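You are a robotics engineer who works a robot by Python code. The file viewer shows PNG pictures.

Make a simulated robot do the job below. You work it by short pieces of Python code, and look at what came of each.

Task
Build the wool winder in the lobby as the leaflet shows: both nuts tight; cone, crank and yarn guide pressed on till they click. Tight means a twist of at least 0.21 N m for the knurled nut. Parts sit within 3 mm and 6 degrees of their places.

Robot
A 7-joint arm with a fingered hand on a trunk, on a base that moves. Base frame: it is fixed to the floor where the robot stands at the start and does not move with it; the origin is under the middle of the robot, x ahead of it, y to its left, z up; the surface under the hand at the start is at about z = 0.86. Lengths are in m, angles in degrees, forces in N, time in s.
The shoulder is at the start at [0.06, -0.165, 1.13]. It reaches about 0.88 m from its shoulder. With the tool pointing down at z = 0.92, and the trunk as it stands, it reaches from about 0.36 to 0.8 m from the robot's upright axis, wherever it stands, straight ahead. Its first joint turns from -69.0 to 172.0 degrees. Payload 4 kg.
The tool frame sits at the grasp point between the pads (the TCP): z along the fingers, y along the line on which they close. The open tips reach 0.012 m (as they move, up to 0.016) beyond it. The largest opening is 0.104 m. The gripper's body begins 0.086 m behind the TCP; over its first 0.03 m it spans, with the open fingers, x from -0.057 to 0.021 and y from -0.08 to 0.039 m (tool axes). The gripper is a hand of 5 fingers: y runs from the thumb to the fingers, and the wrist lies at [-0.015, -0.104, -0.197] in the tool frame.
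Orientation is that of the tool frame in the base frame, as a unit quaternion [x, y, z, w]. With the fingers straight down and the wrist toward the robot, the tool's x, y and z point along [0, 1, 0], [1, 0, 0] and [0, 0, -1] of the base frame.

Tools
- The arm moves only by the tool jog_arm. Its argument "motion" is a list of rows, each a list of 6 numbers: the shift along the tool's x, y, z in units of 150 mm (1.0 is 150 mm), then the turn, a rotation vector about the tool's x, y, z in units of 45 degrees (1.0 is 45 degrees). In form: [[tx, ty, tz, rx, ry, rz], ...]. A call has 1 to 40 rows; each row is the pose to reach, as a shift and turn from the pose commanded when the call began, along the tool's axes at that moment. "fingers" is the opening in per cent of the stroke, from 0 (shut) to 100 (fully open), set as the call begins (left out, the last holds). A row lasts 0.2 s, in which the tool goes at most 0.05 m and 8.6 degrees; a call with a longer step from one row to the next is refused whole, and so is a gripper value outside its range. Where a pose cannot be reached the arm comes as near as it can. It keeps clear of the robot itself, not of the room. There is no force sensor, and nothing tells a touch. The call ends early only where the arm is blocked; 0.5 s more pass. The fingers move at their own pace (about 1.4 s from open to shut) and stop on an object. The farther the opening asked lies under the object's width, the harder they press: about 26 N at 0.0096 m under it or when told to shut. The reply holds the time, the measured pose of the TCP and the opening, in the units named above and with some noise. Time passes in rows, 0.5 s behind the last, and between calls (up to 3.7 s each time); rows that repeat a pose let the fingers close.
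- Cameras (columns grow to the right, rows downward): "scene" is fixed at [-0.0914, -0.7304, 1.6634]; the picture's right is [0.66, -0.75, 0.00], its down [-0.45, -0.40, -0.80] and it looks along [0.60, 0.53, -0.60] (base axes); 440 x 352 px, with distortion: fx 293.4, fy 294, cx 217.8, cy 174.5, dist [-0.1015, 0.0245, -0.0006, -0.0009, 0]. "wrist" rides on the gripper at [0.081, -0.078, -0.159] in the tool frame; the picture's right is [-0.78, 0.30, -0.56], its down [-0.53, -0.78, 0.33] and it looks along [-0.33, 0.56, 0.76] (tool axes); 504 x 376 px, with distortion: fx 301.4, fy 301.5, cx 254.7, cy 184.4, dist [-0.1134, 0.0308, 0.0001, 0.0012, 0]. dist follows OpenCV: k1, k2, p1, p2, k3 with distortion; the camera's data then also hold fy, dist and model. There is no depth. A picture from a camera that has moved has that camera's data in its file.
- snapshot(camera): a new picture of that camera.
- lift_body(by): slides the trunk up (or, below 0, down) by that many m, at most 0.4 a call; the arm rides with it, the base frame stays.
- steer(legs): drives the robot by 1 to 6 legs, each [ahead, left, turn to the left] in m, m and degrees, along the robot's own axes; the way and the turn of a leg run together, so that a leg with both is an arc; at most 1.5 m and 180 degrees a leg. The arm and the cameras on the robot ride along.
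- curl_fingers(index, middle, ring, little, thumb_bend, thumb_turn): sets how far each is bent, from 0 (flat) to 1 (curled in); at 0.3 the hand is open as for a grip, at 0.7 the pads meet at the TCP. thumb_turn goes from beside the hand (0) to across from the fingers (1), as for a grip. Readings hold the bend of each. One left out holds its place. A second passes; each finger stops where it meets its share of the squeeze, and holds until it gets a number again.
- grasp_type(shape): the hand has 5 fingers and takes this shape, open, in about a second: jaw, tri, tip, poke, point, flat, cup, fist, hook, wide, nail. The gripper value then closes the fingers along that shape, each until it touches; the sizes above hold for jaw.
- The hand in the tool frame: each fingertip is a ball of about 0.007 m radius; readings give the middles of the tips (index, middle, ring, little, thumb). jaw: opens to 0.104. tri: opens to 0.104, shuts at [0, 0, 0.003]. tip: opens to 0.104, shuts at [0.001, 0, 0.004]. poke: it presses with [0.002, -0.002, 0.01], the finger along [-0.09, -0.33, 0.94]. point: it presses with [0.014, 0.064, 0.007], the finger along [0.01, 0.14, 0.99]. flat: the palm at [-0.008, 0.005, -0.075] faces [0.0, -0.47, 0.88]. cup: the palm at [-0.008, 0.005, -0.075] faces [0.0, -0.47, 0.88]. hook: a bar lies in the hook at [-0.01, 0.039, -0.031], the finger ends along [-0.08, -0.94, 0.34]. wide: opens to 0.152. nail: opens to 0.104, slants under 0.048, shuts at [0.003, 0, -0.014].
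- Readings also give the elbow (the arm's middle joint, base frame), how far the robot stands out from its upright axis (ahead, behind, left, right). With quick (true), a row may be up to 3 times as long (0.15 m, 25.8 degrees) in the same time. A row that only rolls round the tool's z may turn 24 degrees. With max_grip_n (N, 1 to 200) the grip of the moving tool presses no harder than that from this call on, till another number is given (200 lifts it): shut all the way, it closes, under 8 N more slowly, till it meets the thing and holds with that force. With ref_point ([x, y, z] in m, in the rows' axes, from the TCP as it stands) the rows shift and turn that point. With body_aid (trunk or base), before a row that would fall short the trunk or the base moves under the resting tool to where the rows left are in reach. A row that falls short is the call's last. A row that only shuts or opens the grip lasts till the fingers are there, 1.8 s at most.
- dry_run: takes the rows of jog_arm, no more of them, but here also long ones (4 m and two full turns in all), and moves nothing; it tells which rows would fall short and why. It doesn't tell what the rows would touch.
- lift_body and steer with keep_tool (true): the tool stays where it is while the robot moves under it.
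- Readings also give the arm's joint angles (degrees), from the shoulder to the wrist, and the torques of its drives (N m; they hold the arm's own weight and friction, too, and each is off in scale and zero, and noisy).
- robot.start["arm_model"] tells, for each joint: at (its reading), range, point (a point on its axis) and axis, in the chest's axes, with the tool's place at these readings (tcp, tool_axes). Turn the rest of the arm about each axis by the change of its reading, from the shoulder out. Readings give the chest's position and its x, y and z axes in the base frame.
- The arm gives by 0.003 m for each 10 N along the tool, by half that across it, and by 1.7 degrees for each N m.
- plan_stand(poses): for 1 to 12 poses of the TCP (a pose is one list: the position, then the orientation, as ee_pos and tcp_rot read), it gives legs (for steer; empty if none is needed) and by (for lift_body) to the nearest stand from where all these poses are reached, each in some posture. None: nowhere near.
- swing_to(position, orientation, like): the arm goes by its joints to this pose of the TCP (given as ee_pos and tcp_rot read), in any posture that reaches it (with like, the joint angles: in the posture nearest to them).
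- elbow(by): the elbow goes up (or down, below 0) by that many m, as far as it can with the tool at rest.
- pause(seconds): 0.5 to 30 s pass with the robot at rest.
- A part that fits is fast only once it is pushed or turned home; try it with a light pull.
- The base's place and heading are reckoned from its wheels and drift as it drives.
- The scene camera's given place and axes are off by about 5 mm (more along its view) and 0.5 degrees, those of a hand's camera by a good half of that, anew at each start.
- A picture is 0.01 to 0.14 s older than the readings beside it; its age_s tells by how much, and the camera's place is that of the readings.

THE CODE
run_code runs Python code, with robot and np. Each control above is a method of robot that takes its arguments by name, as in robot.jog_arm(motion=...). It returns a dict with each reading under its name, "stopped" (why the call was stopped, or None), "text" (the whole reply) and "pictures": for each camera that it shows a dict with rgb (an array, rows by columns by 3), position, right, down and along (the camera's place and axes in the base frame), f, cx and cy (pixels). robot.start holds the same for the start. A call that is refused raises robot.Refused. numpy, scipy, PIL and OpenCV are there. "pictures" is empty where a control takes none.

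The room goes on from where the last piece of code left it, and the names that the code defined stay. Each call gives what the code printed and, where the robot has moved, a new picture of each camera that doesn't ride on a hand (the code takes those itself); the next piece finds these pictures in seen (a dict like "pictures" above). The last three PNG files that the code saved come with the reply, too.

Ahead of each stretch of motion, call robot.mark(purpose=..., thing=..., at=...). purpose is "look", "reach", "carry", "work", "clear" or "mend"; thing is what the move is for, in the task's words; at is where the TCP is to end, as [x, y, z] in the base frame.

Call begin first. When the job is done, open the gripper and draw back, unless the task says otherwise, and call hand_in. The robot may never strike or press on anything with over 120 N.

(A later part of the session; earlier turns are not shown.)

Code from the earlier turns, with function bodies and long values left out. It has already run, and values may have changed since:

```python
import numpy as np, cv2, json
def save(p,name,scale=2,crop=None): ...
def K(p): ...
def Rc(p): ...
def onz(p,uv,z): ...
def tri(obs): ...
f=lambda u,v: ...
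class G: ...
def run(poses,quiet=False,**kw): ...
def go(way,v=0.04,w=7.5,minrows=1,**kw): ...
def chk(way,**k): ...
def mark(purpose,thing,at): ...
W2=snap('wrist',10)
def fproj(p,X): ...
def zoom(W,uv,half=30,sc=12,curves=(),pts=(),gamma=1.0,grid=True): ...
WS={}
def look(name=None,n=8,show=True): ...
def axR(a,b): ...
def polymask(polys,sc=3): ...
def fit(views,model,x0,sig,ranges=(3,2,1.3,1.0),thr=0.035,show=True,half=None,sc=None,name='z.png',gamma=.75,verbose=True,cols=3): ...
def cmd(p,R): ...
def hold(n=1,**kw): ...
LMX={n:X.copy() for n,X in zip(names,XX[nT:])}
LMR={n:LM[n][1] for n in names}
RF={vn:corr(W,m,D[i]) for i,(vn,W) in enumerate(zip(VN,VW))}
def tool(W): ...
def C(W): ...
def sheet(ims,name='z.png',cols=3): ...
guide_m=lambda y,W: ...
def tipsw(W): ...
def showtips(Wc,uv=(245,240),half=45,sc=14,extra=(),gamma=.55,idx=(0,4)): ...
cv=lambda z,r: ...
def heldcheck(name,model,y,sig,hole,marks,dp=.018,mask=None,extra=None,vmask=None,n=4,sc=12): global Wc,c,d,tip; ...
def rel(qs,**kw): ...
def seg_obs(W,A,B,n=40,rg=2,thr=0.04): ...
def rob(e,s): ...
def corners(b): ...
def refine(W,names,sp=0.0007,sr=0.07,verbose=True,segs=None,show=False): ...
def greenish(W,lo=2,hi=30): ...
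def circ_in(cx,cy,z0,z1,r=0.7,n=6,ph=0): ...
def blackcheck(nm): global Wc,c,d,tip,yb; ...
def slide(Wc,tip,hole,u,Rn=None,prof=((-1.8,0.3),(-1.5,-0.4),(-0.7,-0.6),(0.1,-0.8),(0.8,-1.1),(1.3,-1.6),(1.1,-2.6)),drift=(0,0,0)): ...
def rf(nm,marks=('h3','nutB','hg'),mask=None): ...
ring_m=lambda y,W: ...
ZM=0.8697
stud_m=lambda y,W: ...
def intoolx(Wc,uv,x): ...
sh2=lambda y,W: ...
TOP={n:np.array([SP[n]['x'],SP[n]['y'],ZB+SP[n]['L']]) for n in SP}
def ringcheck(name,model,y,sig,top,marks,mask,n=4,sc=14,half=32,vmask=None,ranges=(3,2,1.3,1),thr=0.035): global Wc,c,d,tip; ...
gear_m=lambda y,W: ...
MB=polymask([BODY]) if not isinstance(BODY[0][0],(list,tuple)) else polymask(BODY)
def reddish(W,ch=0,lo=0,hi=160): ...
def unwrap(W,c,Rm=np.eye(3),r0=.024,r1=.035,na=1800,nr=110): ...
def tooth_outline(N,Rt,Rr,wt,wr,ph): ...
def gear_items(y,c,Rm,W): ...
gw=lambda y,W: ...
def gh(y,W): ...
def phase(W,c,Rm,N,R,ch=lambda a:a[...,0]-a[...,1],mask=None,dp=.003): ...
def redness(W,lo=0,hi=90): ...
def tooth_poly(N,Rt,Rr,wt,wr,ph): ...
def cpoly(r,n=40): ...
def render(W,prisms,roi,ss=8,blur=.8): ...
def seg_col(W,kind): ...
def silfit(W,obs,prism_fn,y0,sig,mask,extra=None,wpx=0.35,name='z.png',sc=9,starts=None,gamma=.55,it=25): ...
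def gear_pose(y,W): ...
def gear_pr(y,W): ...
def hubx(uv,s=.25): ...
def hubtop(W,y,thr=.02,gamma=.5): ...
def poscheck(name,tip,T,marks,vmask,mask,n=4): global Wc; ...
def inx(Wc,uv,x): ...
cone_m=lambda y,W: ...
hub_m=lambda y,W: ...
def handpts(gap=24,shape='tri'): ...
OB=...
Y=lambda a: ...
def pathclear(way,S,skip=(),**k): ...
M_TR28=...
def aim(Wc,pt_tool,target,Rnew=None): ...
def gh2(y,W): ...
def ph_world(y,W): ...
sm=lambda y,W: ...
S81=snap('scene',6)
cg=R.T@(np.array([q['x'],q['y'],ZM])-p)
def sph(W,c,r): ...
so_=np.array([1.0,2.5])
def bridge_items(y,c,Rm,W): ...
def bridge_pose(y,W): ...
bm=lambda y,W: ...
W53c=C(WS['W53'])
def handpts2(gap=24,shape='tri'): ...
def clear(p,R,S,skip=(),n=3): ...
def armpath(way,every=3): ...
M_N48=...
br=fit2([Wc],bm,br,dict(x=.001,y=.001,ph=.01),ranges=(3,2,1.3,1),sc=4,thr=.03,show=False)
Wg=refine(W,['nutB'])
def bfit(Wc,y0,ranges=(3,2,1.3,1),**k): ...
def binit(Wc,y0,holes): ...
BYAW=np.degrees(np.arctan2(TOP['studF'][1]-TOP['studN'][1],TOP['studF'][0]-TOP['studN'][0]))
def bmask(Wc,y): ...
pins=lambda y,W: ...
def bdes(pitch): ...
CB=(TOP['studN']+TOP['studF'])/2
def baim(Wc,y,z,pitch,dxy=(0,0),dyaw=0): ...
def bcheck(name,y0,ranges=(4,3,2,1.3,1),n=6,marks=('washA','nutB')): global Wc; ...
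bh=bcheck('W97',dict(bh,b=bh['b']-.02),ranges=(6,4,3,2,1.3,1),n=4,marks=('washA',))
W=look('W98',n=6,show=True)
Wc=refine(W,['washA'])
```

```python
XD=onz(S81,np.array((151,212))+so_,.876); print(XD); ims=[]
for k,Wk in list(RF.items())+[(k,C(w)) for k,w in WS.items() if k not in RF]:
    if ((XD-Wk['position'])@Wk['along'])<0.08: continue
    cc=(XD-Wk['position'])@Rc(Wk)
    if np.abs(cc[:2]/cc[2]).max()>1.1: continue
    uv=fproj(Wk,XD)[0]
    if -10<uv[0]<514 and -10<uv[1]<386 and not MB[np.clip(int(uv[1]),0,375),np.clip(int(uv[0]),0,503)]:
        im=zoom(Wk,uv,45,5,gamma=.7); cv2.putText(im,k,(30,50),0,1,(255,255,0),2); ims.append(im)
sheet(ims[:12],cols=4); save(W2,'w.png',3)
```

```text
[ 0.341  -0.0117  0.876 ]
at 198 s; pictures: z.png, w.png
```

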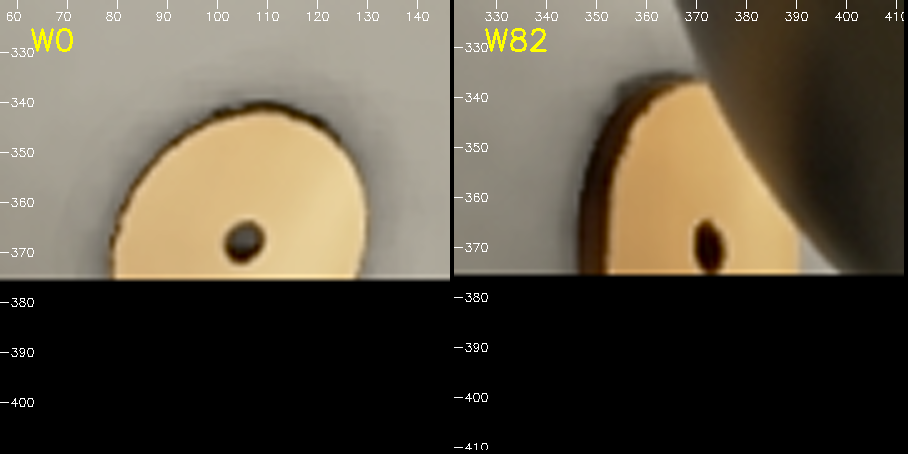

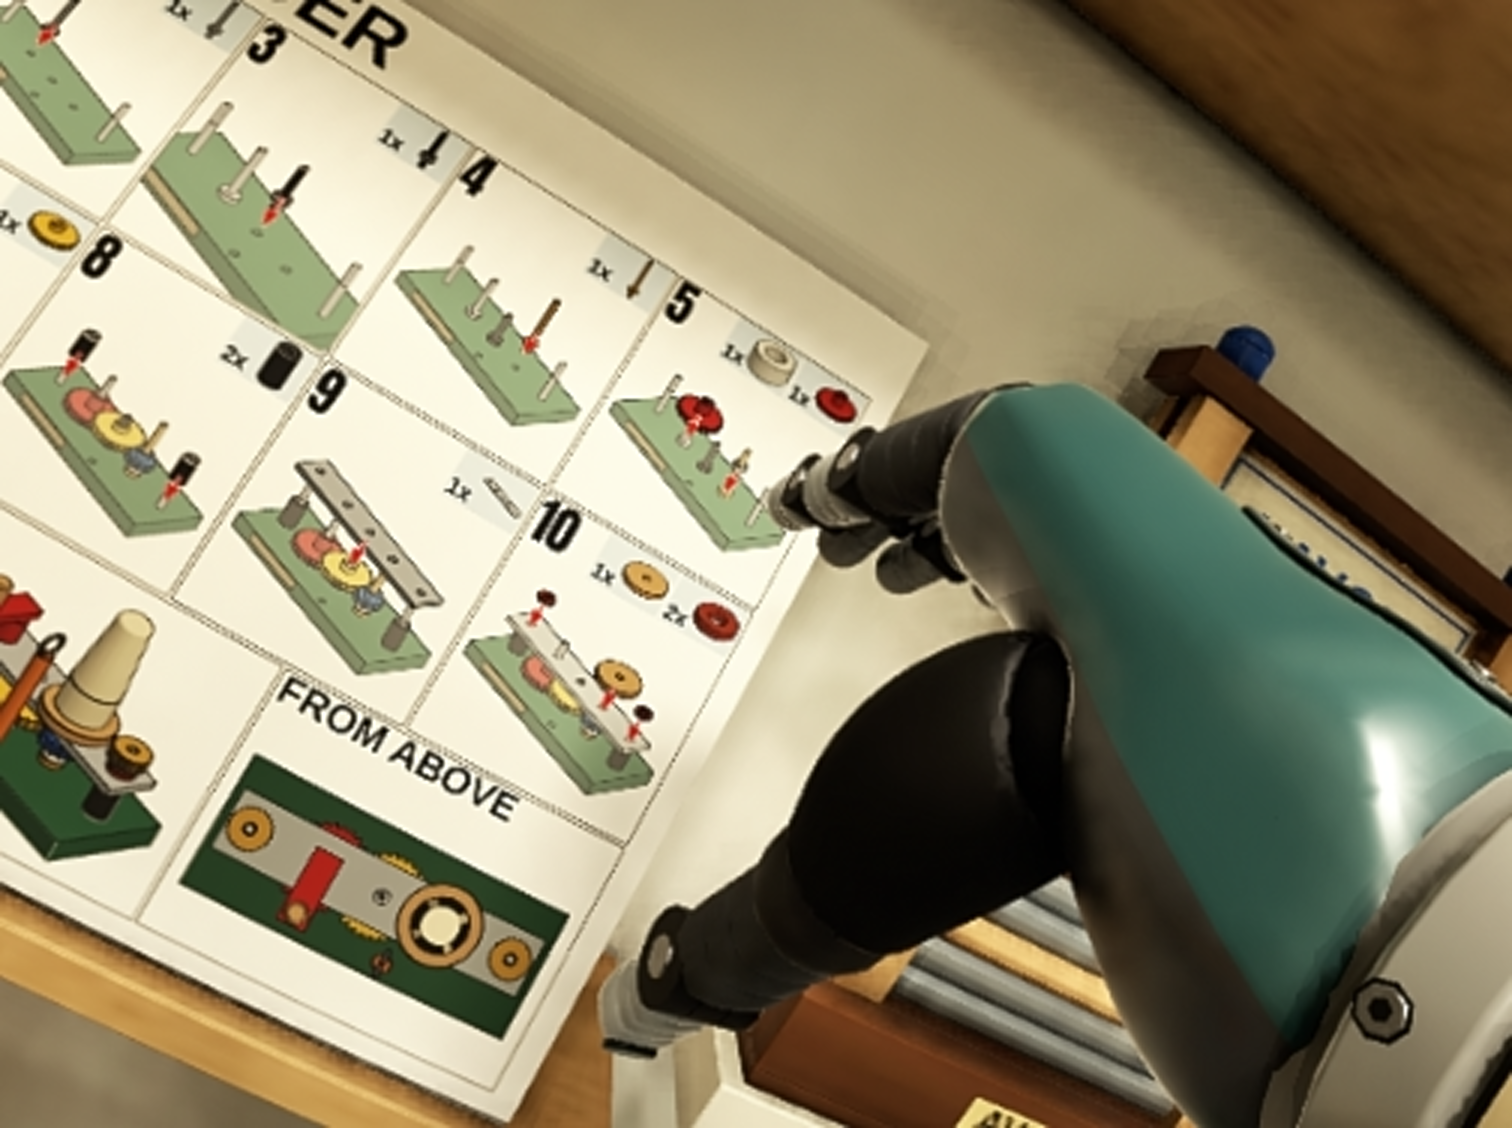

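```python
W82c=refine(WS['W82'],['rackh'],segs=[]); W82c['mask']=M_TR28; RF['W0']['mask']=None
print(onz(RF['W0'],(105.3,368),.876), onz(W82c,(372.5,370),.876))
yd=fit([RF['W0'],W82c],ring_m,dict(x=.341,y=-.012,z=ZM,r=.030,h=.006,ri=.0045),dict(x=.003,y=.003,r=.003,h=.003,ri=.001),ranges=(4,3,2,1.3,1),name=None,sc=7); ims=G.ims
V=[RF['W98'],RF['W57'],RF['W60'],RF['W3']]
ywA=fit([RF['W98'],RF['W3'],RF['W92']],ring_m,dict(x=.4494,y=-.2269,z=ZM,r=.0115,h=.003,ri=.0045),dict(x=.002,y=.002,r=.001,h=.002,ri=.001),name=None,sc=14); ims+=G.ims[:2]
ywB=fit([RF['W60'],RF['W57'],RF['W73'],RF['W68']],ring_m,dict(x=.4964,y=-.255,z=ZM,r=.0115,h=.003,ri=.0045),dict(x=.002,y=.002,r=.001,h=.002,ri=.001),name=None,sc=9); ims+=G.ims[:2]
W86c=WS['W86']; W86c['mask']=M_TR28; W86c=refine(W86c,['nutB']); W86c['mask']=M_TR28
nut_m=lambda y,W:[((y['x'],y['y'],y['z']),axR(y.get('a',0),y.get('b',0)),[(y['r'],y['h0'],y['r'],y['h'],y['ri'])],())]
ynB=fit([W86c,RF['W84'],RF['W61'],RF['W87'],RF['W60']],nut_m,dict(x=.5723,y=-.2575,z=ZM,r=.015,h0=0.002,h=.0145,ri=.004),dict(x=.002,y=.002,r=.001,h=.002,h0=.003,ri=.001),name=None,sc=9); ims+=G.ims
sheet(ims,cols=4)
for nm,Wk,pts in (('W60',RF['W60'],[(130,552),(173,551),(200,810),(153,815)]),('W57',RF['W57'],[(132,645),(166,642),(188,843),(153,849)])): print(nm,np.round([onz(Wk,f(*q),.878) for q in pts],4)[:,:2].tolist())
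print(tri([(RF['W60'],f(130,552)),(RF['W98'],f(803,470)),(RF['W57'],f(132,645))]),tri([(RF['W60'],f(153,815)),(RF['W98'],f(675,379)),(RF['W57'],f(153,849))]))
```

```text
refine d [0. 0. 0. 0. 0. 0.] sd [0.7 0.7 0.7]  []
[ 0.339  -0.0176  0.876 ] [ 0.3383 -0.0207  0.876 ]
x=338.80(0.10) y=-18.87(0.10) r=29.22(0.10) h=1.04(0.18) ri=4.66(0.08) n [139, 35] rms 0.3
x=449.25(0.06) y=-226.79(0.10) r=11.12(0.05) h=2.58(0.10) ri=4.17(0.12) n [89, 155, 108] rms 0.43
x=496.53(0.04) y=-255.00(0.02) r=11.42(0.02) h=2.13(0.26) ri=4.91(0.03) n [104, 174, 98, 98] rms 0.42
refine d [ 0.79 -0.58  0.17 -0.03 -0.03  0.  ] sd [0.26 0.22 0.16] {'nutB': [0.1, 0.0]} [(22, -0.03), (11, 0.04), (9, -0.02)]
x=572.01(0.03) y=-257.75(0.04) r=14.84(0.03) h=15.11(0.06) h0=5.43(0.15) ri=4.28(0.03) n [120, 114, 137, 162, 89] rms 0.39
W60 [[0.5243, -0.2684], [0.5237, -0.2758], [0.4737, -0.2726], [0.4747, -0.265]]
W57 [[0.5241, -0.2683], [0.5235, -0.2758], [0.474, -0.2726], [0.4746, -0.2652]]
(array([ 0.5242, -0.2684,  0.8789]), [[-0.1, -0.3], [-0.5, -0.3], [0.1, -0.5]]) (array([ 0.4747, -0.2651,  0.8803]), [[0.3, -0.4], [-0.3, -0.2], [-0.2, -0.3]])
at 198 s; pictures: z.png
```

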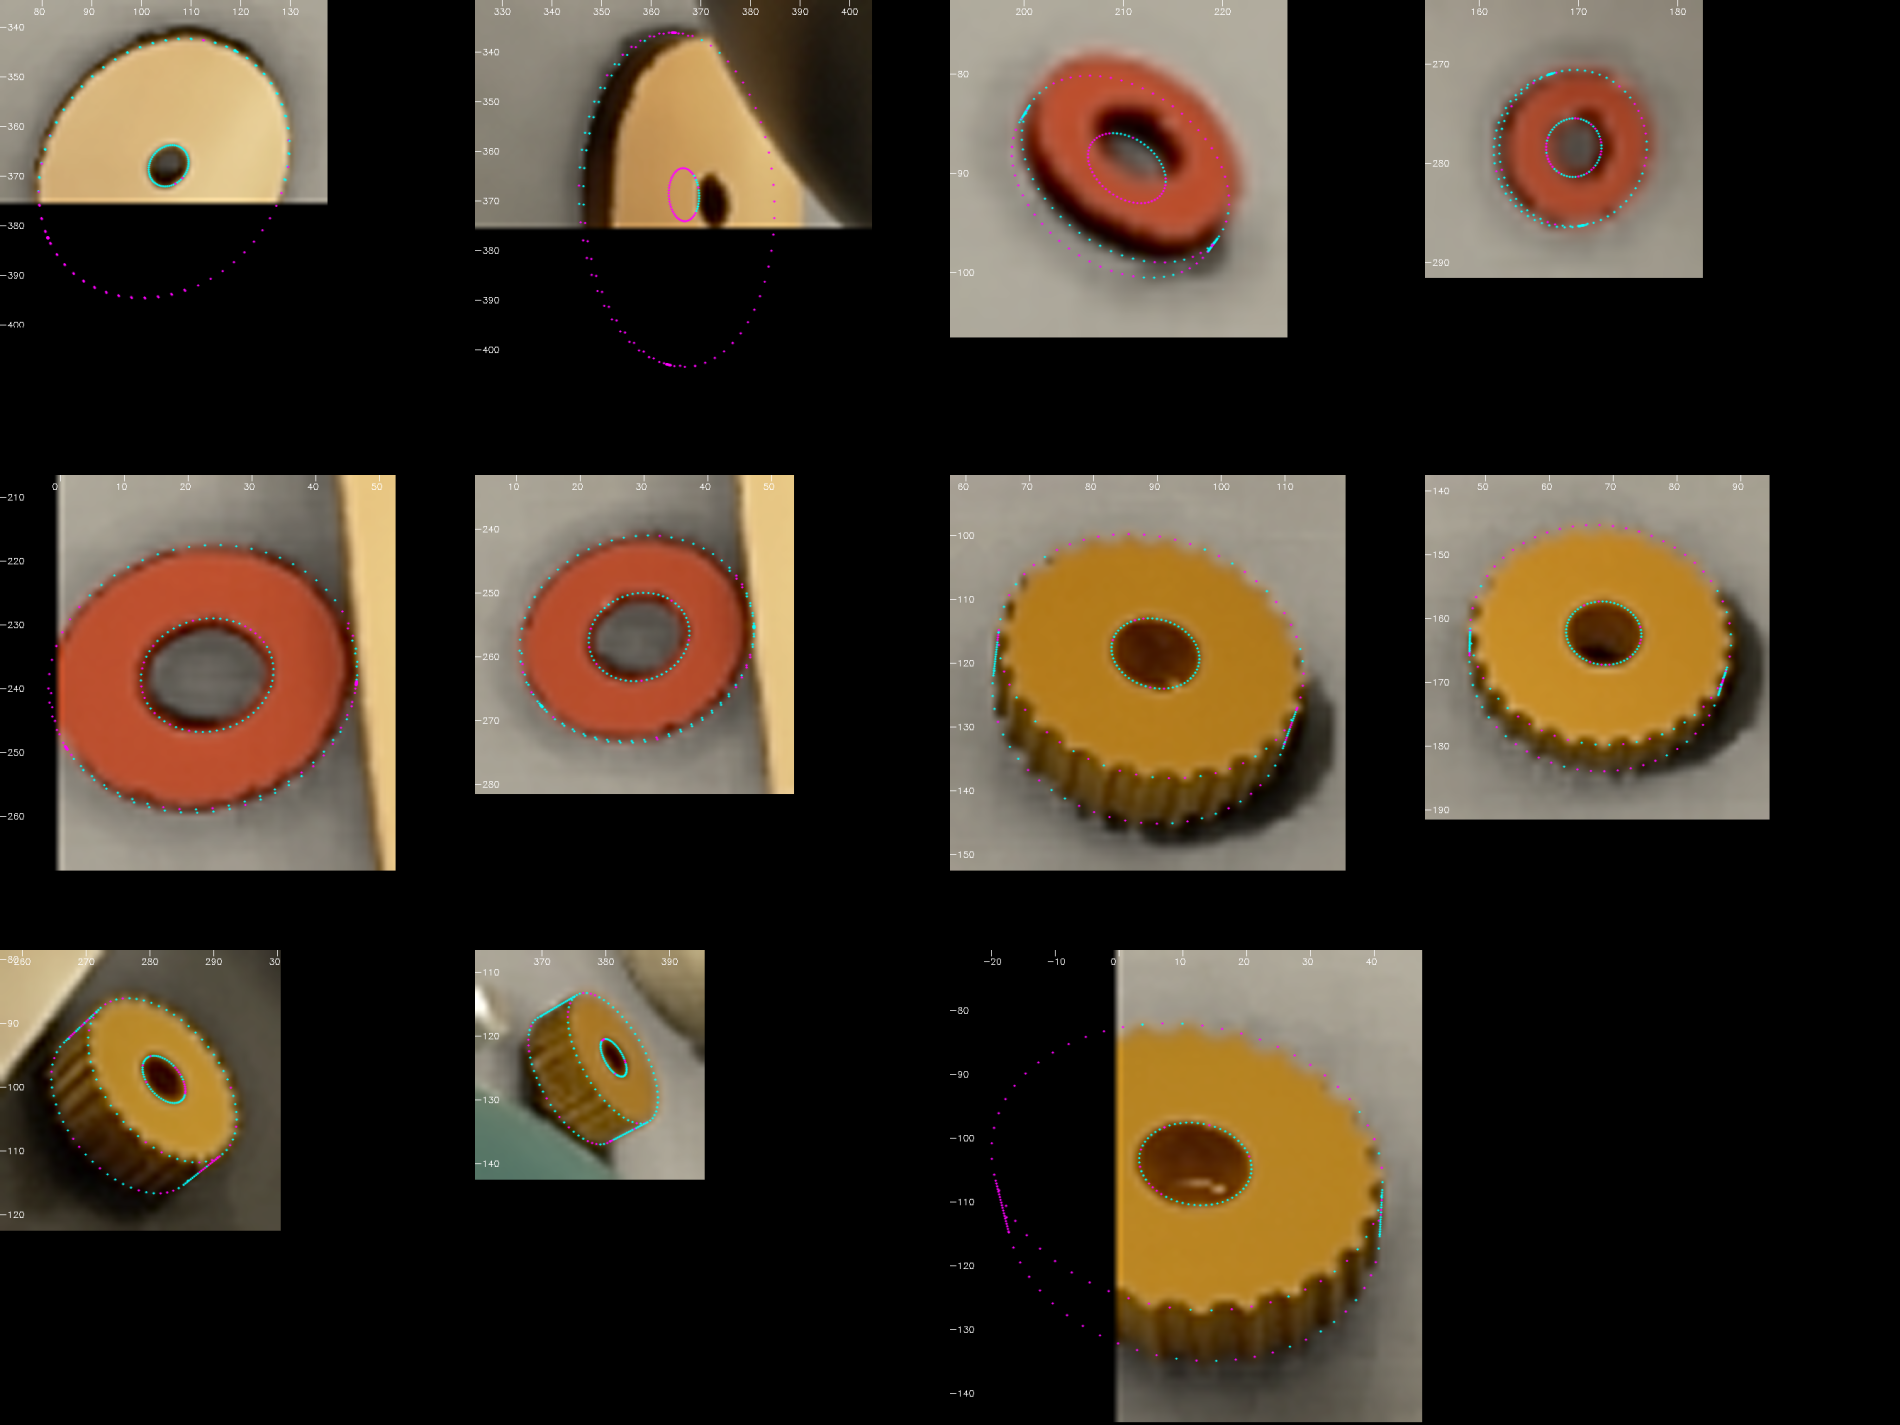

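```python
print(tri([(RF['W0'],(105.3,368)),(W82c,(372.5,370))]), tri([(RF['W98'],(211.5,87.3)),(RF['W3'],(170.3,278.3))]))
yd=fit([RF['W0'],W82c],ring_m,dict(x=.339,y=-.018,z=ZM,r=.029,h=.008,ri=.0045),dict(x=.003,y=.003,z=.002,r=.003,h=.003,ri=.001),ranges=(2.5,2,1.3,1),name=None,sc=7); ims=G.ims
ywA=fit([RF['W98'],RF['W3']],ring_m,dict(x=.4497,y=-.2265,z=ZM+.001,r=.011,h=.004,ri=.0046),dict(x=.002,y=.002,z=.002,r=.001,h=.002,ri=.001),ranges=(2,1.3,1),name=None,sc=14); ims+=G.ims[:2]
ywB=fit([RF['W98'],RF['W57'],RF['W73'],RF['W68']],ring_m,dict(x=.4965,y=-.255,z=ZM+.001,r=.011,h=.004,ri=.0046),dict(x=.002,y=.002,z=.002,r=.001,h=.002,ri=.001),ranges=(2,1.3,1),name=None,sc=12); ims+=G.ims[:2]
sheet(ims,cols=3)
```

```text
(array([ 0.3388, -0.0171,  0.8786]), [[-0.2, 0.4], [-0.1, -0.5]]) (array([ 0.4491, -0.2269,  0.8756]), [[0.0, 0.0], [-0.0, 0.0]])
x=339.41(0.10) y=-17.20(0.12) z=871.71(0.27) r=28.74(0.11) h=6.88(0.28) ri=4.52(0.08) n [117, 44] rms 0.35
x=449.16(0.06) y=-226.53(0.09) z=872.10(0.20) r=11.06(0.06) h=3.31(0.21) ri=4.59(0.08) n [155, 165] rms 0.37
x=496.12(0.04) y=-255.07(0.03) z=870.81(0.31) r=11.20(0.03) h=4.54(0.34) ri=4.93(0.03) n [107, 160, 102, 80] rms 0.41
at 198 s; pictures: z.png
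```

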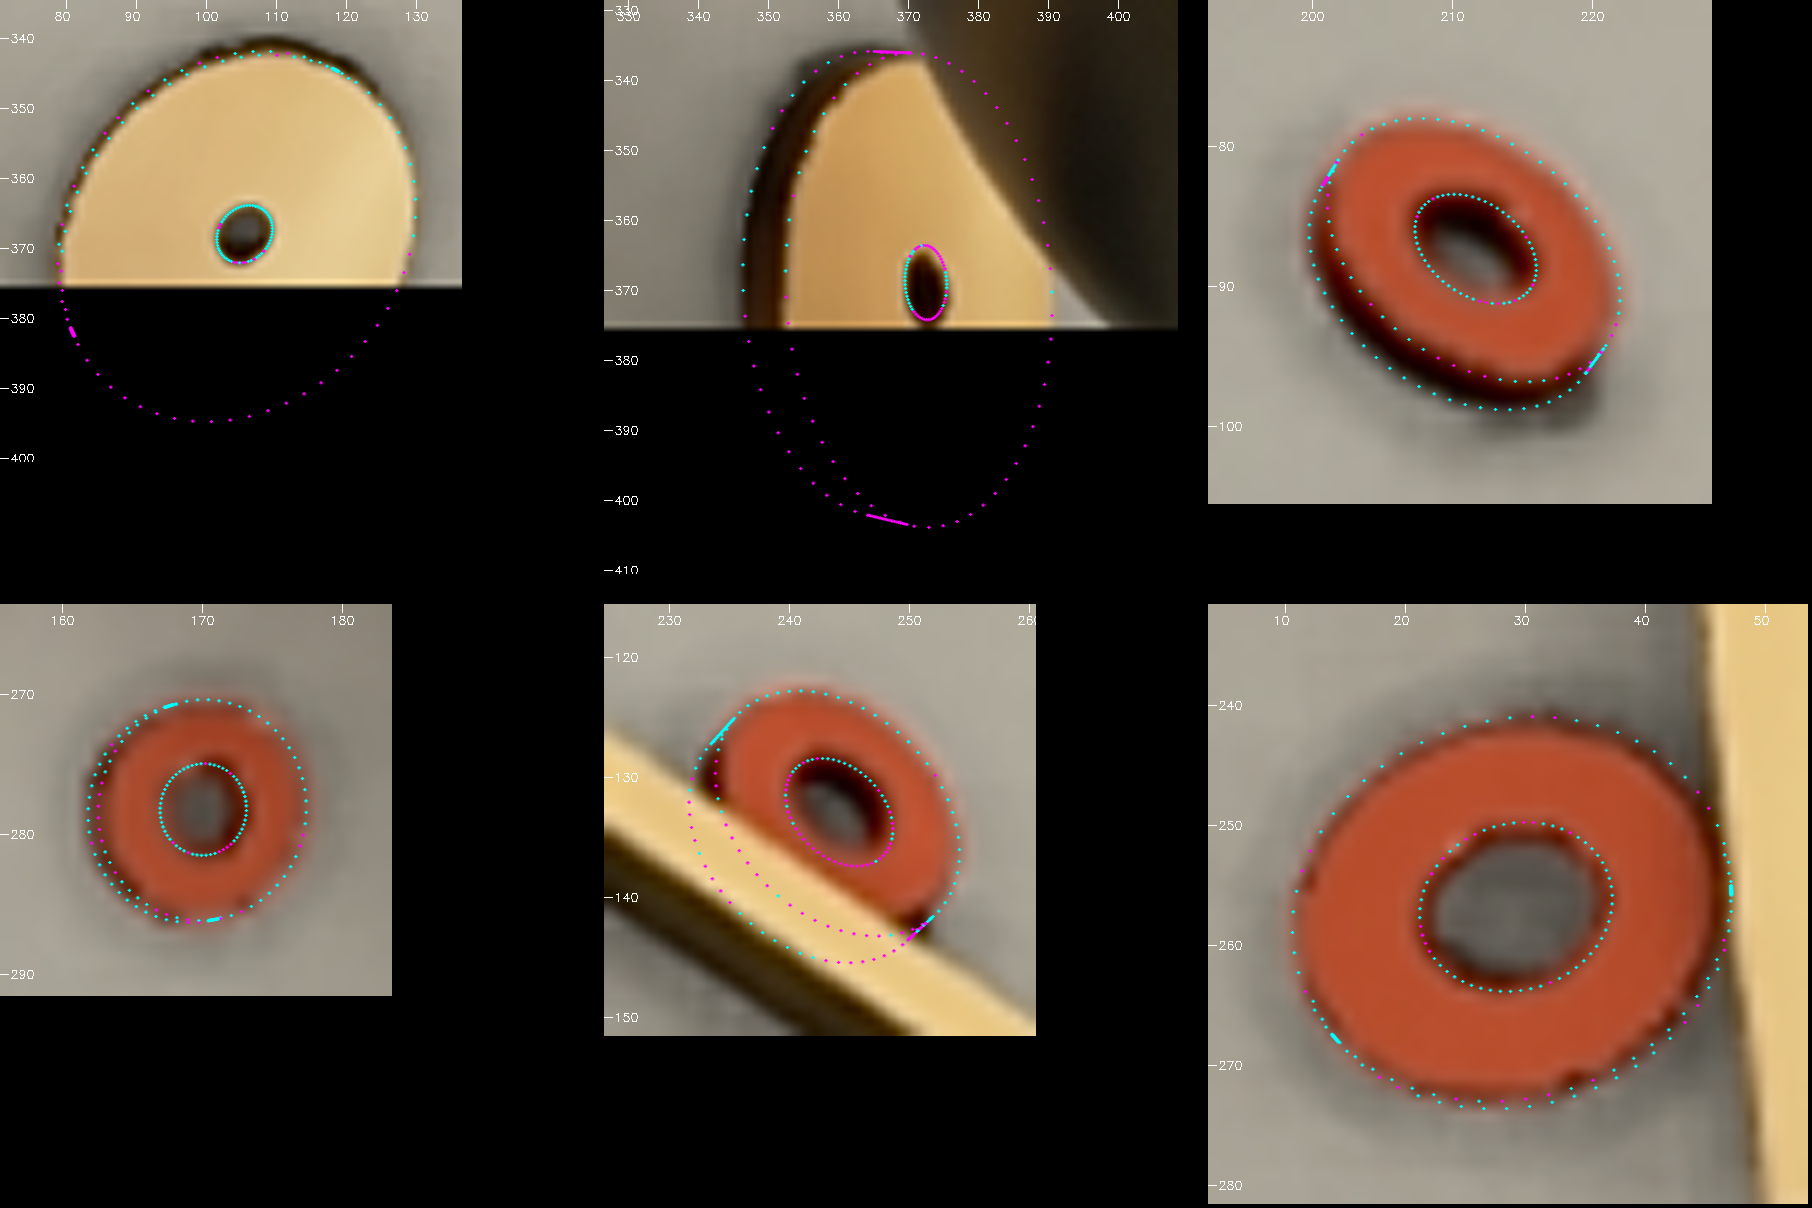

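```python
for Wk,pts in ((RF['W98'],[(835,503),(905,425),(688,970)]),(W53c,[(815,540),(880,450),(690,912)])): print([ (inx(Wk,f(*q),x)*1e3).round(1).tolist() for q,x in zip(pts,(.010,.012,.011))])
def nailpts(gap=30):
    S=handpts2(14,'x')*1e3; keep=(S[:,2]<-85)|(S[:,0]<-20); S=[list(s) for s in S[keep]]; ty=gap/2+8
    def cap(a,b,ra,rb,n=6):
        for s in np.linspace(0,1,n): S.append([*(np.array(a)*(1-s)+np.array(b)*s),ra*(1-s)+rb*s])
    cap((2,ty,-13),(3,ty+13,-22),8,8); cap((3,ty+13,-22),(5,ty+20,-45),8,9); cap((5,ty+20,-45),(8,28,-80),9,11)
    cap((-9,27,-76),(-9,25,-32),10,9); cap((-9,25,-32),(-9,2,-33),9,8); cap((-9,2,-33),(-9,-4,-47),8,7)
    cap((1,-ty,-14),(1,-ty-22,-26),9,10); cap((1,-ty-22,-26),(0,-ty-18,-60),10,13); cap((0,-ty-18,-60),(-5,-35,-100),14,22)
    return np.array(S)*1e-3
LMX['washA']=np.array([.4492,-.2267,.8752]); LMX['washB']=np.array([.4962,-.255,.8752]); LMR['washA']=LMR['washB']=.0047; LMX['nutB']=np.array([.5721,-.2577,.8847])
OB['black']=((.5072,-.3759),.004,.929)
for i,x in enumerate(np.linspace(-.095,.095,6)): OB['br%d'%i]=((CB[0]+x,CB[1]-x*.06),.026,.927)
G.off=np.array([-0.5,1.5,0.8])*1e-3
RW=Y(28); gpw=np.array([0.0022,-0.0003,-0.005]); pw=np.array([.4492,-.2267,ZM])-RW@gpw
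way1=[(G.p+[0,0,0.012],G.R),(G.p+[0,0.003,0.03],G.R)]
way2=[cmd([0.495,-0.325,0.953],Y(72)),cmd([0.462,-0.26,0.915],Y(42)),cmd(pw+[0.001,-0.004,0.028],RW),cmd(pw+[0,0,0.02],RW)]
pathclear(way1+way2,nailpts(50)); r=chk(way1+way2+[cmd(pw,RW)])
```

```text
[[10.0, 43.1, -24.7], [12.0, 51.6, -46.5], [11.0, -54.9, -30.7]]
[[10.0, 34.3, -21.5], [12.0, 48.5, -39.9], [11.0, -45.7, -25.0]]
[(5.1, 'brass'), (8.7, 'br2'), (9.1, 'br3'), (10.4, 'shelf2'), (21.2, 'steel'), (21.9, 'black'), (28.4, 'br1')]
11 every row is in reach
at 198 s; pictures: scene
```

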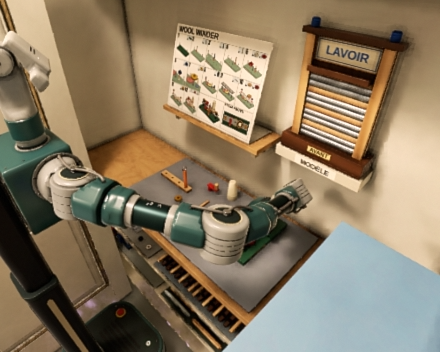

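```python
go(way1,v=0.02)
mark('reach','red washer',pw)
go(way2,v=0.035,fingers=30); print(np.round(G.last['fingertips'],4))
```

```text
t 199.4 stop None pos [ 0.5083 -0.3744  0.9526] err mm [ 0.7 -0.3  1.2] rot [-0.1 -0.3  0.1] gap 0.0515 q [81.3, 66.8, -93.6, 69.0, 129.0, -79.2, -90.8]
t 201.8 stop None pos [ 0.4503 -0.2308  0.8847] err mm [-0.7 -0.8  0.8] rot [-0.1 -0.3  0.2] gap 0.0305 q [74.6, 76.9, -103.9, 120.2, 49.7, -33.7, 33.8]
[[ 0.002   0.0233 -0.0145]
 [-0.0089 -0.0048 -0.0475]
 [-0.0251 -0.0071 -0.0546]
 [-0.0367 -0.009  -0.0624]
 [ 0.0018 -0.0234 -0.015 ]]
at 202 s; pictures: scene
```

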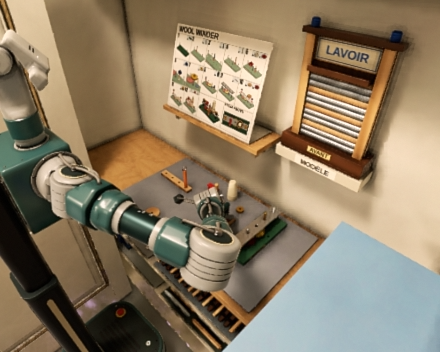

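```python
W=look('W99',n=6)
```

```text
tool [ 0.4499 -0.2299  0.8832] off mm [-1.08  0.11 -0.66] rot [-0.16 -0.11  0.23]
at 202 s; pictures: w.png
```

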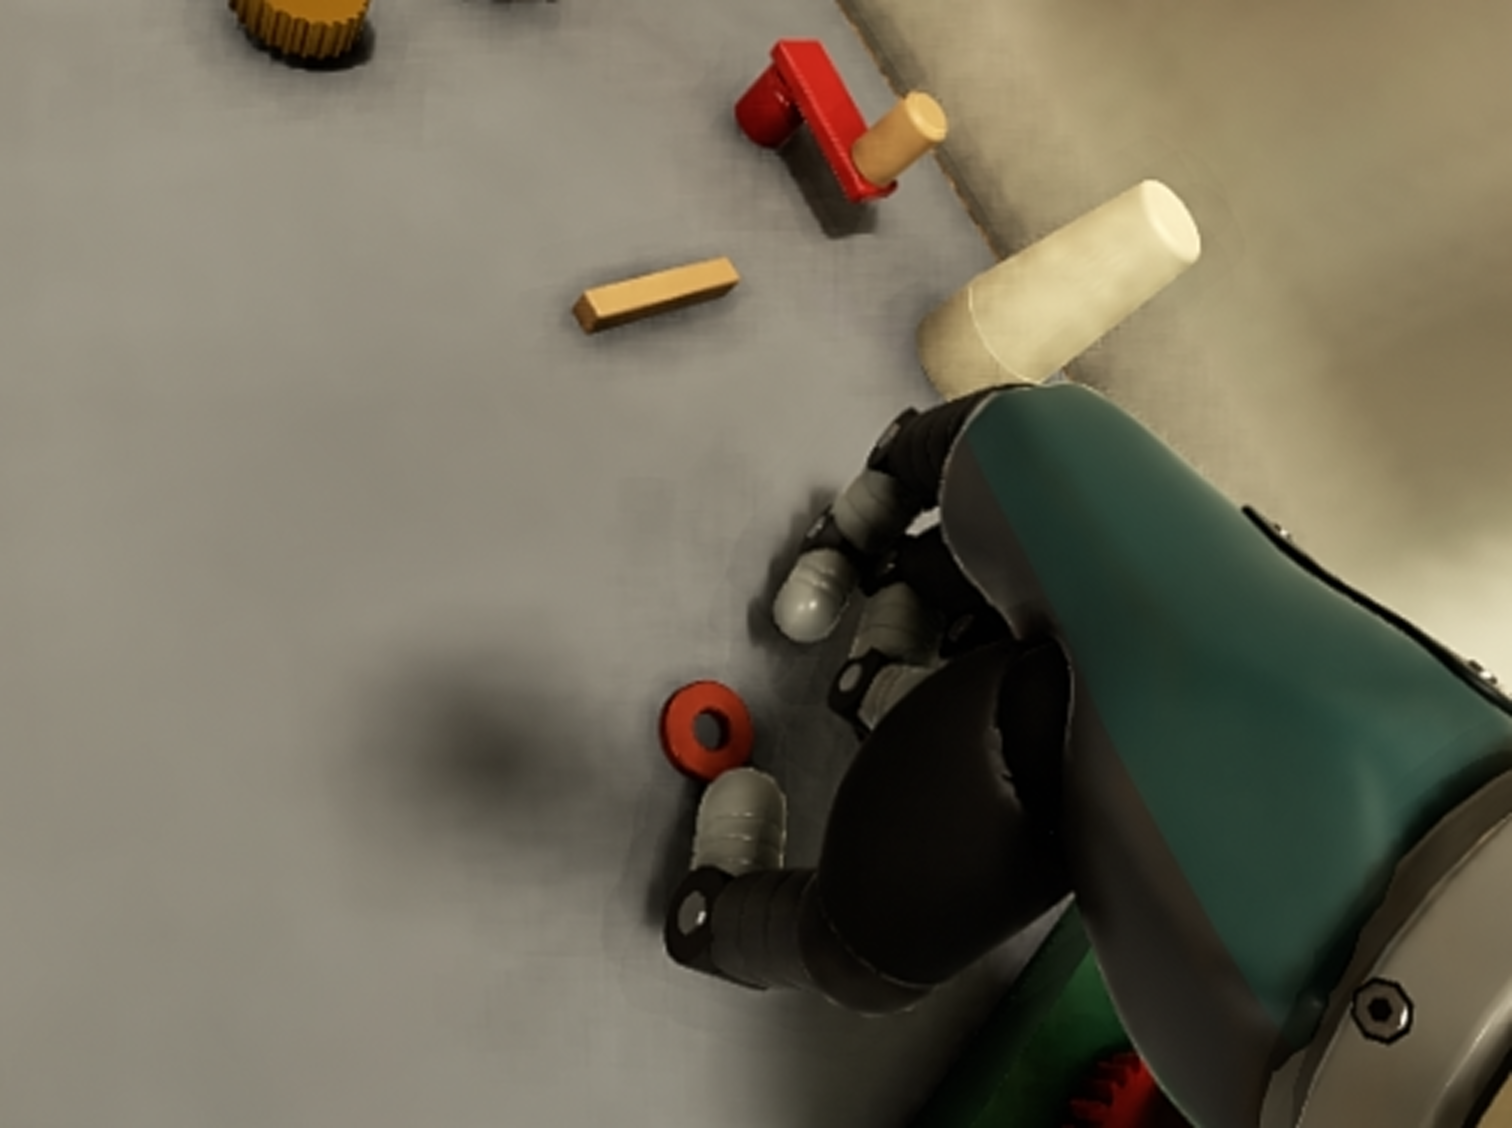

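```python
M_N30=polymask([[(770,615),(790,570),(815,520),(865,465),(900,408),(985,386),(1070,378),(1512,700),(1512,1128),(1190,1128),(1075,895),(950,985),(880,1016),(760,992),(672,965),(662,920),(692,868),(700,795),(730,767),(770,768),(790,805),(788,866),(818,866),(830,795),(865,738),(828,705),(835,665),(860,640),(870,590),(848,605),(825,640),(790,642)]])
Wc=C(W); Wc['mask']=M_N30; RF['W99']=Wc; p,R=tool(Wc)
wa=dict(x=.4492,y=-.2267,z=ZM,r=.011,h=.005,ri=.0047)
wa=fit([Wc],ring_m,wa,dict(x=.002,y=.002,r=.0005,h=.001,ri=.0005),name=None,sc=14); ims=G.ims
def pick_nail(Wc,wa,Rn,gx=0.0025,drift=(0.2,0.6,0.6),n=None):
    global Wg,cg
    tg=np.array([wa['x'],wa['y'],ZM]); gp=np.array([gx,0,-0.0055])
    go([aim(Wc,gp,tg-np.array(drift)*1e-3-[0,0,.0007],Rn)],v=0.007)
    W=look(n,n=4,show=False); Wg=C(W); Wg['mask']=M_N30; p,R=tool(Wg)
    q=fit([Wg],ring_m,wa,dict(x=.0015,y=.0015),name=None,sc=14); cg=R.T@(np.array([q['x'],q['y'],ZM])-p); print('in tool',cg*1e3,'off',(p-G.p)*1e3)
pick_nail(Wc,wa,RW,n='W100'); sheet(ims+G.ims)
```

```text
x=448.24(0.13) y=-227.53(0.09) r=11.01(0.08) h=3.51(0.25) ri=4.78(0.07) n [124] rms 0.31
t 202.8 stop None pos [ 0.4493 -0.23    0.863 ] err mm [-1.   0.4 -0.6] rot [-0.1 -0.3 -0. ] gap 0.0309 q [71.4, 75.6, -103.9, 118.4, 45.2, -31.8, 37.2]
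tool [ 0.4497 -0.2306  0.8637] off mm [-0.63 -0.21  0.14] rot [-0.26 -0.23 -0.09]
x=449.90(0.07) y=-227.66(0.04) n [137] rms 0.36
in tool [ 2.5244  1.6015 -6.0057] off [-0.6314 -0.2062  0.1417]
at 203 s; pictures: scene, z.png
```

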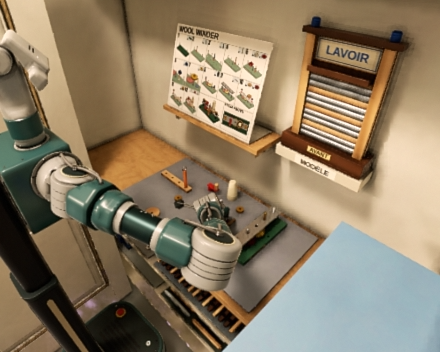

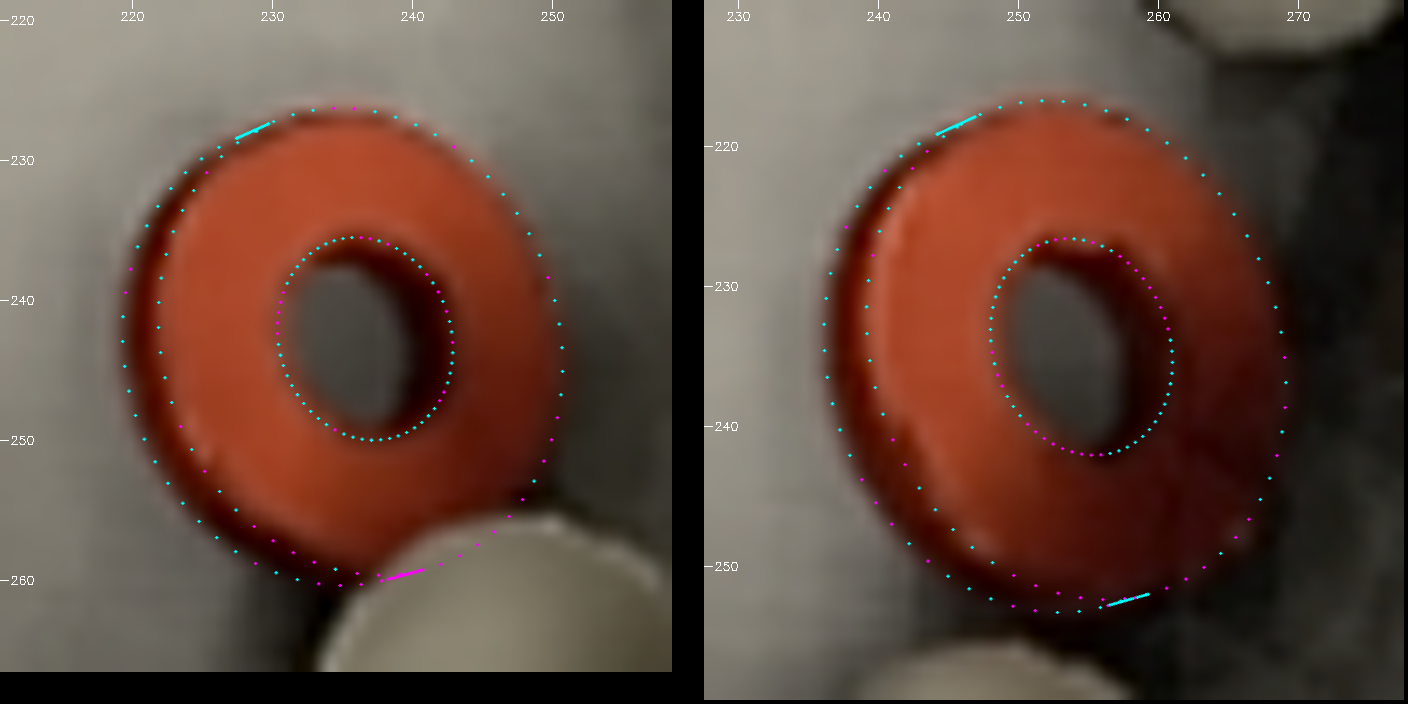

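```python
run([(G.p+G.R@[0,0.001,0]+[0,0,-0.0015],G.R)])
hold(1,fingers=0,max_grip_n=5); print(np.round(G.last['fingertips'],4))
mark('carry','red washer',TOP['studF']+[0,0,-0.02])
rel([(0,0,8),(0,0,16),(0,0,24)]); print(np.round(G.last['fingertips'],4))
W=look('W101',n=4,show=False); Wc=C(W); sheet([zoom(Wc,(255,235),35,14,gamma=.55)])
```

```text
t 203.5 stop None pos [ 0.4498 -0.2295  0.8625] err mm [-1.4  0.5  0.4] rot [-0.1 -0.3 -0. ] gap 0.0312 q [71.3, 75.3, -103.8, 118.2, 45.3, -31.7, 37.1]
t 204.2 stop None pos [ 0.4511 -0.2296  0.8634] err mm [-0.1  0.4  1.3] rot [ 0.1 -0.4 -0. ] gap 0.0222 q [71.3, 75.4, -103.8, 118.1, 45.2, -31.6, 37.2]
[[ 0.0019  0.0168 -0.0145]
 [-0.0089 -0.0048 -0.0475]
 [-0.0251 -0.0071 -0.0546]
 [-0.0367 -0.009  -0.0624]
 [ 0.0039 -0.0178 -0.015 ]]
t 205.3 stop None pos [ 0.4493 -0.2296  0.8872] err mm [-1.9  0.4  1.1] rot [ 0.  -0.1 -0.1] gap 0.0058 q [73.8, 76.9, -102.7, 120.5, 49.6, -34.5, 34.4]
[[ 0.0042  0.0081 -0.0146]
 [-0.0089 -0.0048 -0.0475]
 [-0.0248 -0.0069 -0.0564]
 [-0.036  -0.0072 -0.0622]
 [ 0.003  -0.0106 -0.0144]]
tool [ 0.4507 -0.2282  0.8859] off mm [-0.52  1.73 -0.13] rot [-0.29 -0.19 -0.04]
at 205 s; pictures: scene, z.png
```

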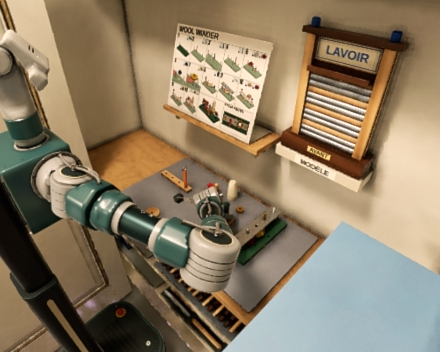

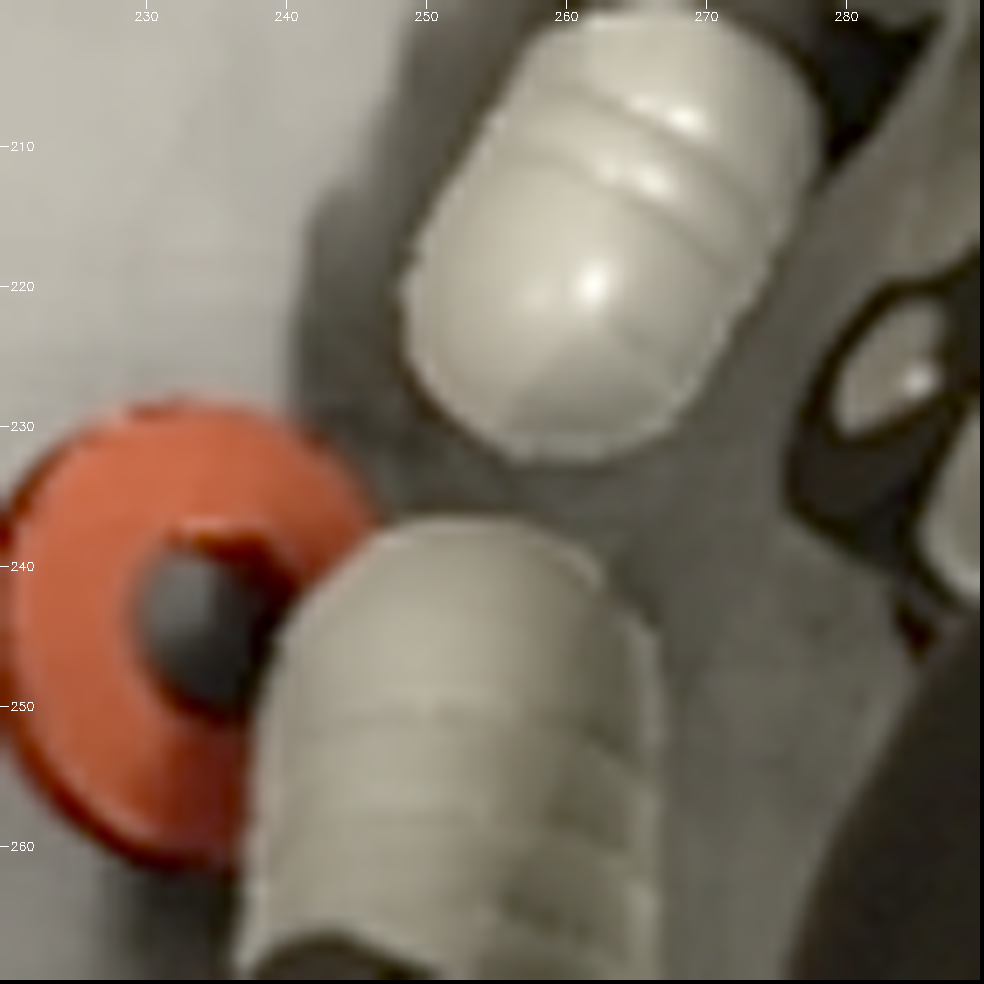

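```python
mark('mend','red washer',[.4505,-.229,.863])
Wc['mask']=None; hold(1,fingers=27)
W=look('W102',n=4,show=False); Wc=C(W); Wc['mask']=M_N30
wa=fit([Wc],ring_m,dict(wa,h=.004),dict(x=.002,y=.002),name=None,sc=14)
def pick_nail(Wc,wa,Rn,gx=0.0028,drift=(0.2,0.6,0.6),n=None,z=-0.0075):
    global Wg,cg
    tg=np.array([wa['x'],wa['y'],ZM]); gp=np.array([gx,0,z])
    go([aim(Wc,gp,tg-np.array(drift)*1e-3,Rn)],v=0.007)
    W=look(n,n=4,show=False); Wg=C(W); Wg['mask']=M_N30; p,R=tool(Wg)
    q=fit([Wg],ring_m,wa,dict(x=.0015,y=.0015),sc=14); cg=R.T@(np.array([q['x'],q['y'],ZM])-p); print('in tool',cg*1e3,'off',(p-G.p)*1e3)
pick_nail(Wc,wa,RW,drift=(0,-0.6,0),n='W103')
```

```text
t 206.0 stop None pos [ 0.4494 -0.2293  0.8869] err mm [-1.8  0.7  0.8] rot [ 0.  -0.1 -0. ] gap 0.0269 q [73.8, 76.9, -102.7, 120.5, 49.5, -34.4, 34.4]
tool [ 0.4507 -0.228   0.8857] off mm [-0.51  1.94 -0.34] rot [-0.28 -0.18  0.01]
x=448.25(0.06) y=-226.46(0.05) n [115] rms 0.35
t 207.6 stop None pos [ 0.4493 -0.2292  0.8639] err mm [-0.8  1.1  1.4] rot [-0.  -0.2  0.3] gap 0.0273 q [70.8, 75.5, -103.2, 118.3, 46.1, -31.7, 35.9]
tool [ 0.4485 -0.2295  0.8632] off mm [-1.61  0.78  0.65] rot [-0.24 -0.19  0.21]
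x=447.11(0.07) y=-227.49(0.05) n [118] rms 0.38
in tool [ 2.4048 -0.2411 -6.5045] off [-1.6087  0.7815  0.6506]
at 208 s; pictures: scene, z.png
```

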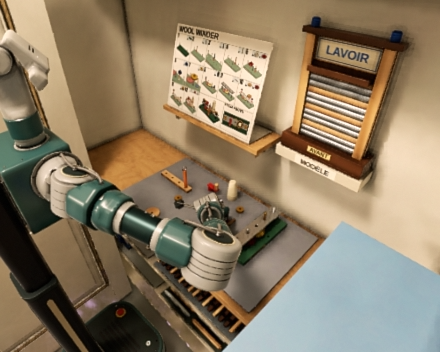

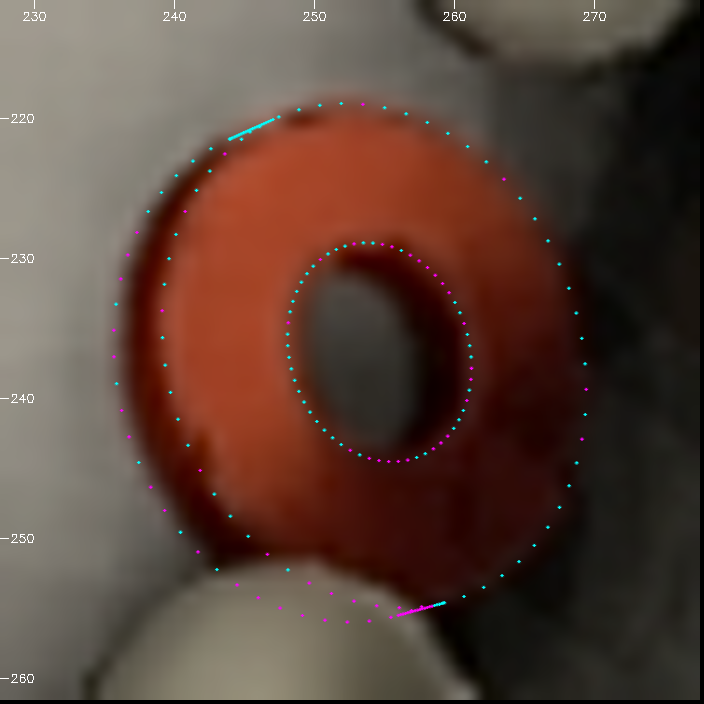

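```python
run([(G.p+[0,0,-0.001],G.R)]*6,fingers=0,max_grip_n=5); print(np.round(G.last['fingertips'],4))
W=look('W104',n=3,show=False); sheet([zoom(C(W),(255,235),35,14,gamma=.55)])
```

```text
t 209.6 stop None pos [ 0.4492 -0.2306  0.8638] err mm [-0.9 -0.3  2.3] rot [-0.2 -0.2  0.3] gap 0.0157 q [70.9, 75.6, -103.2, 118.2, 46.4, -31.6, 35.6]
[[ 0.0025  0.0148 -0.0147]
 [-0.0087 -0.0028 -0.0575]
 [-0.0247 -0.0058 -0.063 ]
 [-0.0374 -0.0061 -0.0693]
 [ 0.0035 -0.016  -0.0155]]
tool [ 0.4492 -0.2303  0.8631] off mm [-0.88 -0.06  1.55] rot [-0.42 -0.13  0.19]
at 210 s; pictures: scene, z.png
```

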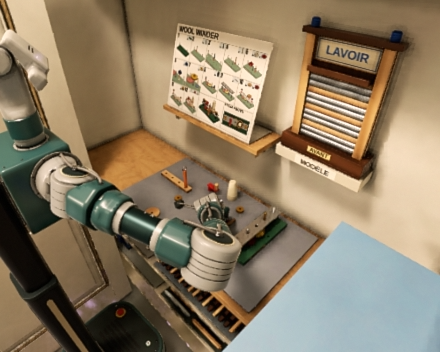

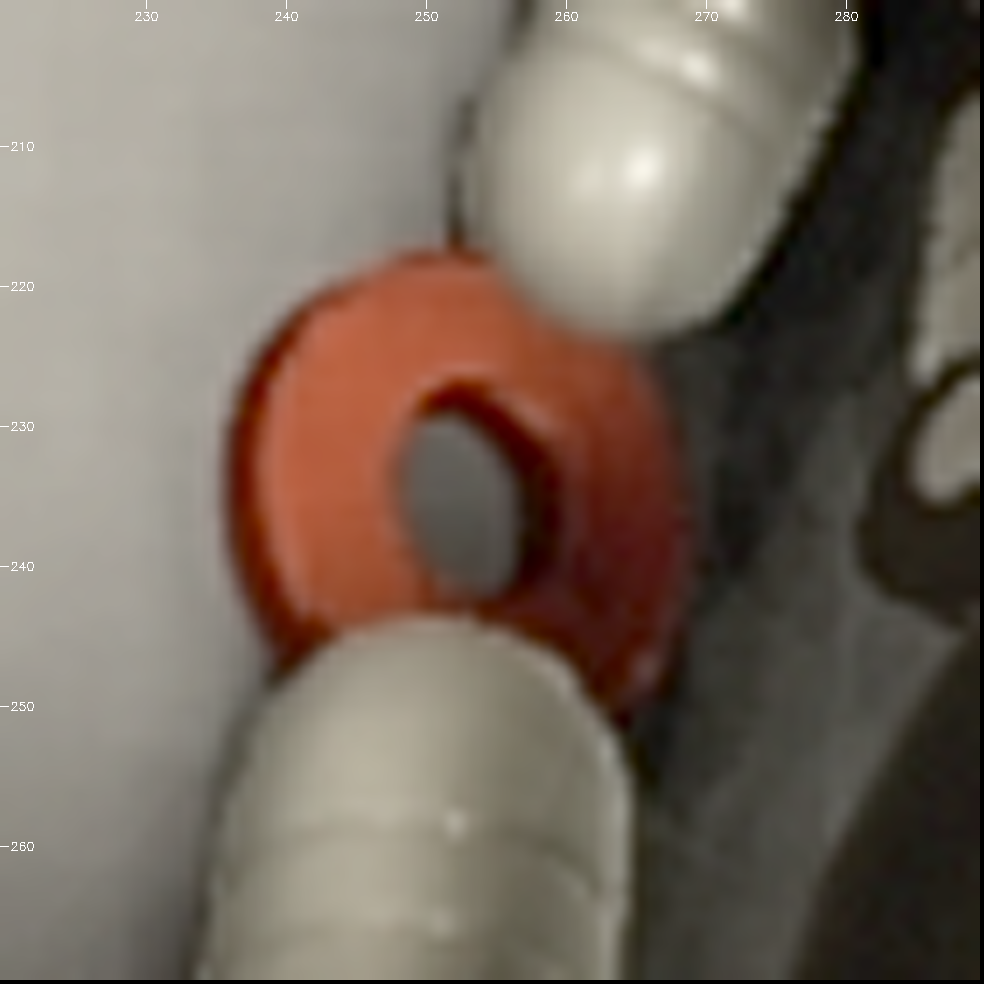

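```python
mark('carry','red washer',TOP['studF']+[0,0,-0.02])
rel([(0,0,8),(0,0,16),(0,0,24)]); print(np.round(G.last['fingertips'],4))
W=look('W105',n=4,show=False); Wc=C(W); sheet([zoom(Wc,(255,235),35,14,gamma=.55)])
G.off=np.array([-0.5,1.5,0.5])*1e-3
tipw=np.array([0.0028,0,-0.006]); RT=Y(29); pt=TOP['studF']+[0,0,0.005]-RT@tipw
way=[cmd([0.47,-0.25,0.915],RW),cmd([0.56,-0.305,0.953],RT),cmd(pt+[-0.002,0.022,0.006],RT),cmd(pt,RT)]
pathclear(way,nailpts(15))
```

```text
t 210.7 stop None pos [ 0.4497 -0.23    0.8856] err mm [-0.4  0.3  0.1] rot [-0.2 -0.1  0.2] gap 0.0156 q [73.3, 77.1, -102.1, 120.4, 50.6, -34.3, 33.0]
[[ 0.0035  0.0143 -0.0141]
 [-0.0087 -0.0028 -0.0575]
 [-0.0249 -0.005  -0.0646]
 [-0.0372 -0.0061 -0.07  ]
 [ 0.0028 -0.0168 -0.0151]]
tool [ 0.4493 -0.2295  0.886 ] off mm [-0.82  0.81  0.43] rot [-0.34 -0.04  0.21]
[(9.2, 'studF'), (13.3, 'brass'), (14.3, 'shelf2'), (18.9, 'wall'), (23.0, 'br5'), (23.3, 'br4'), (31.2, 'shelf')]
at 211 s; pictures: scene, z.png
```

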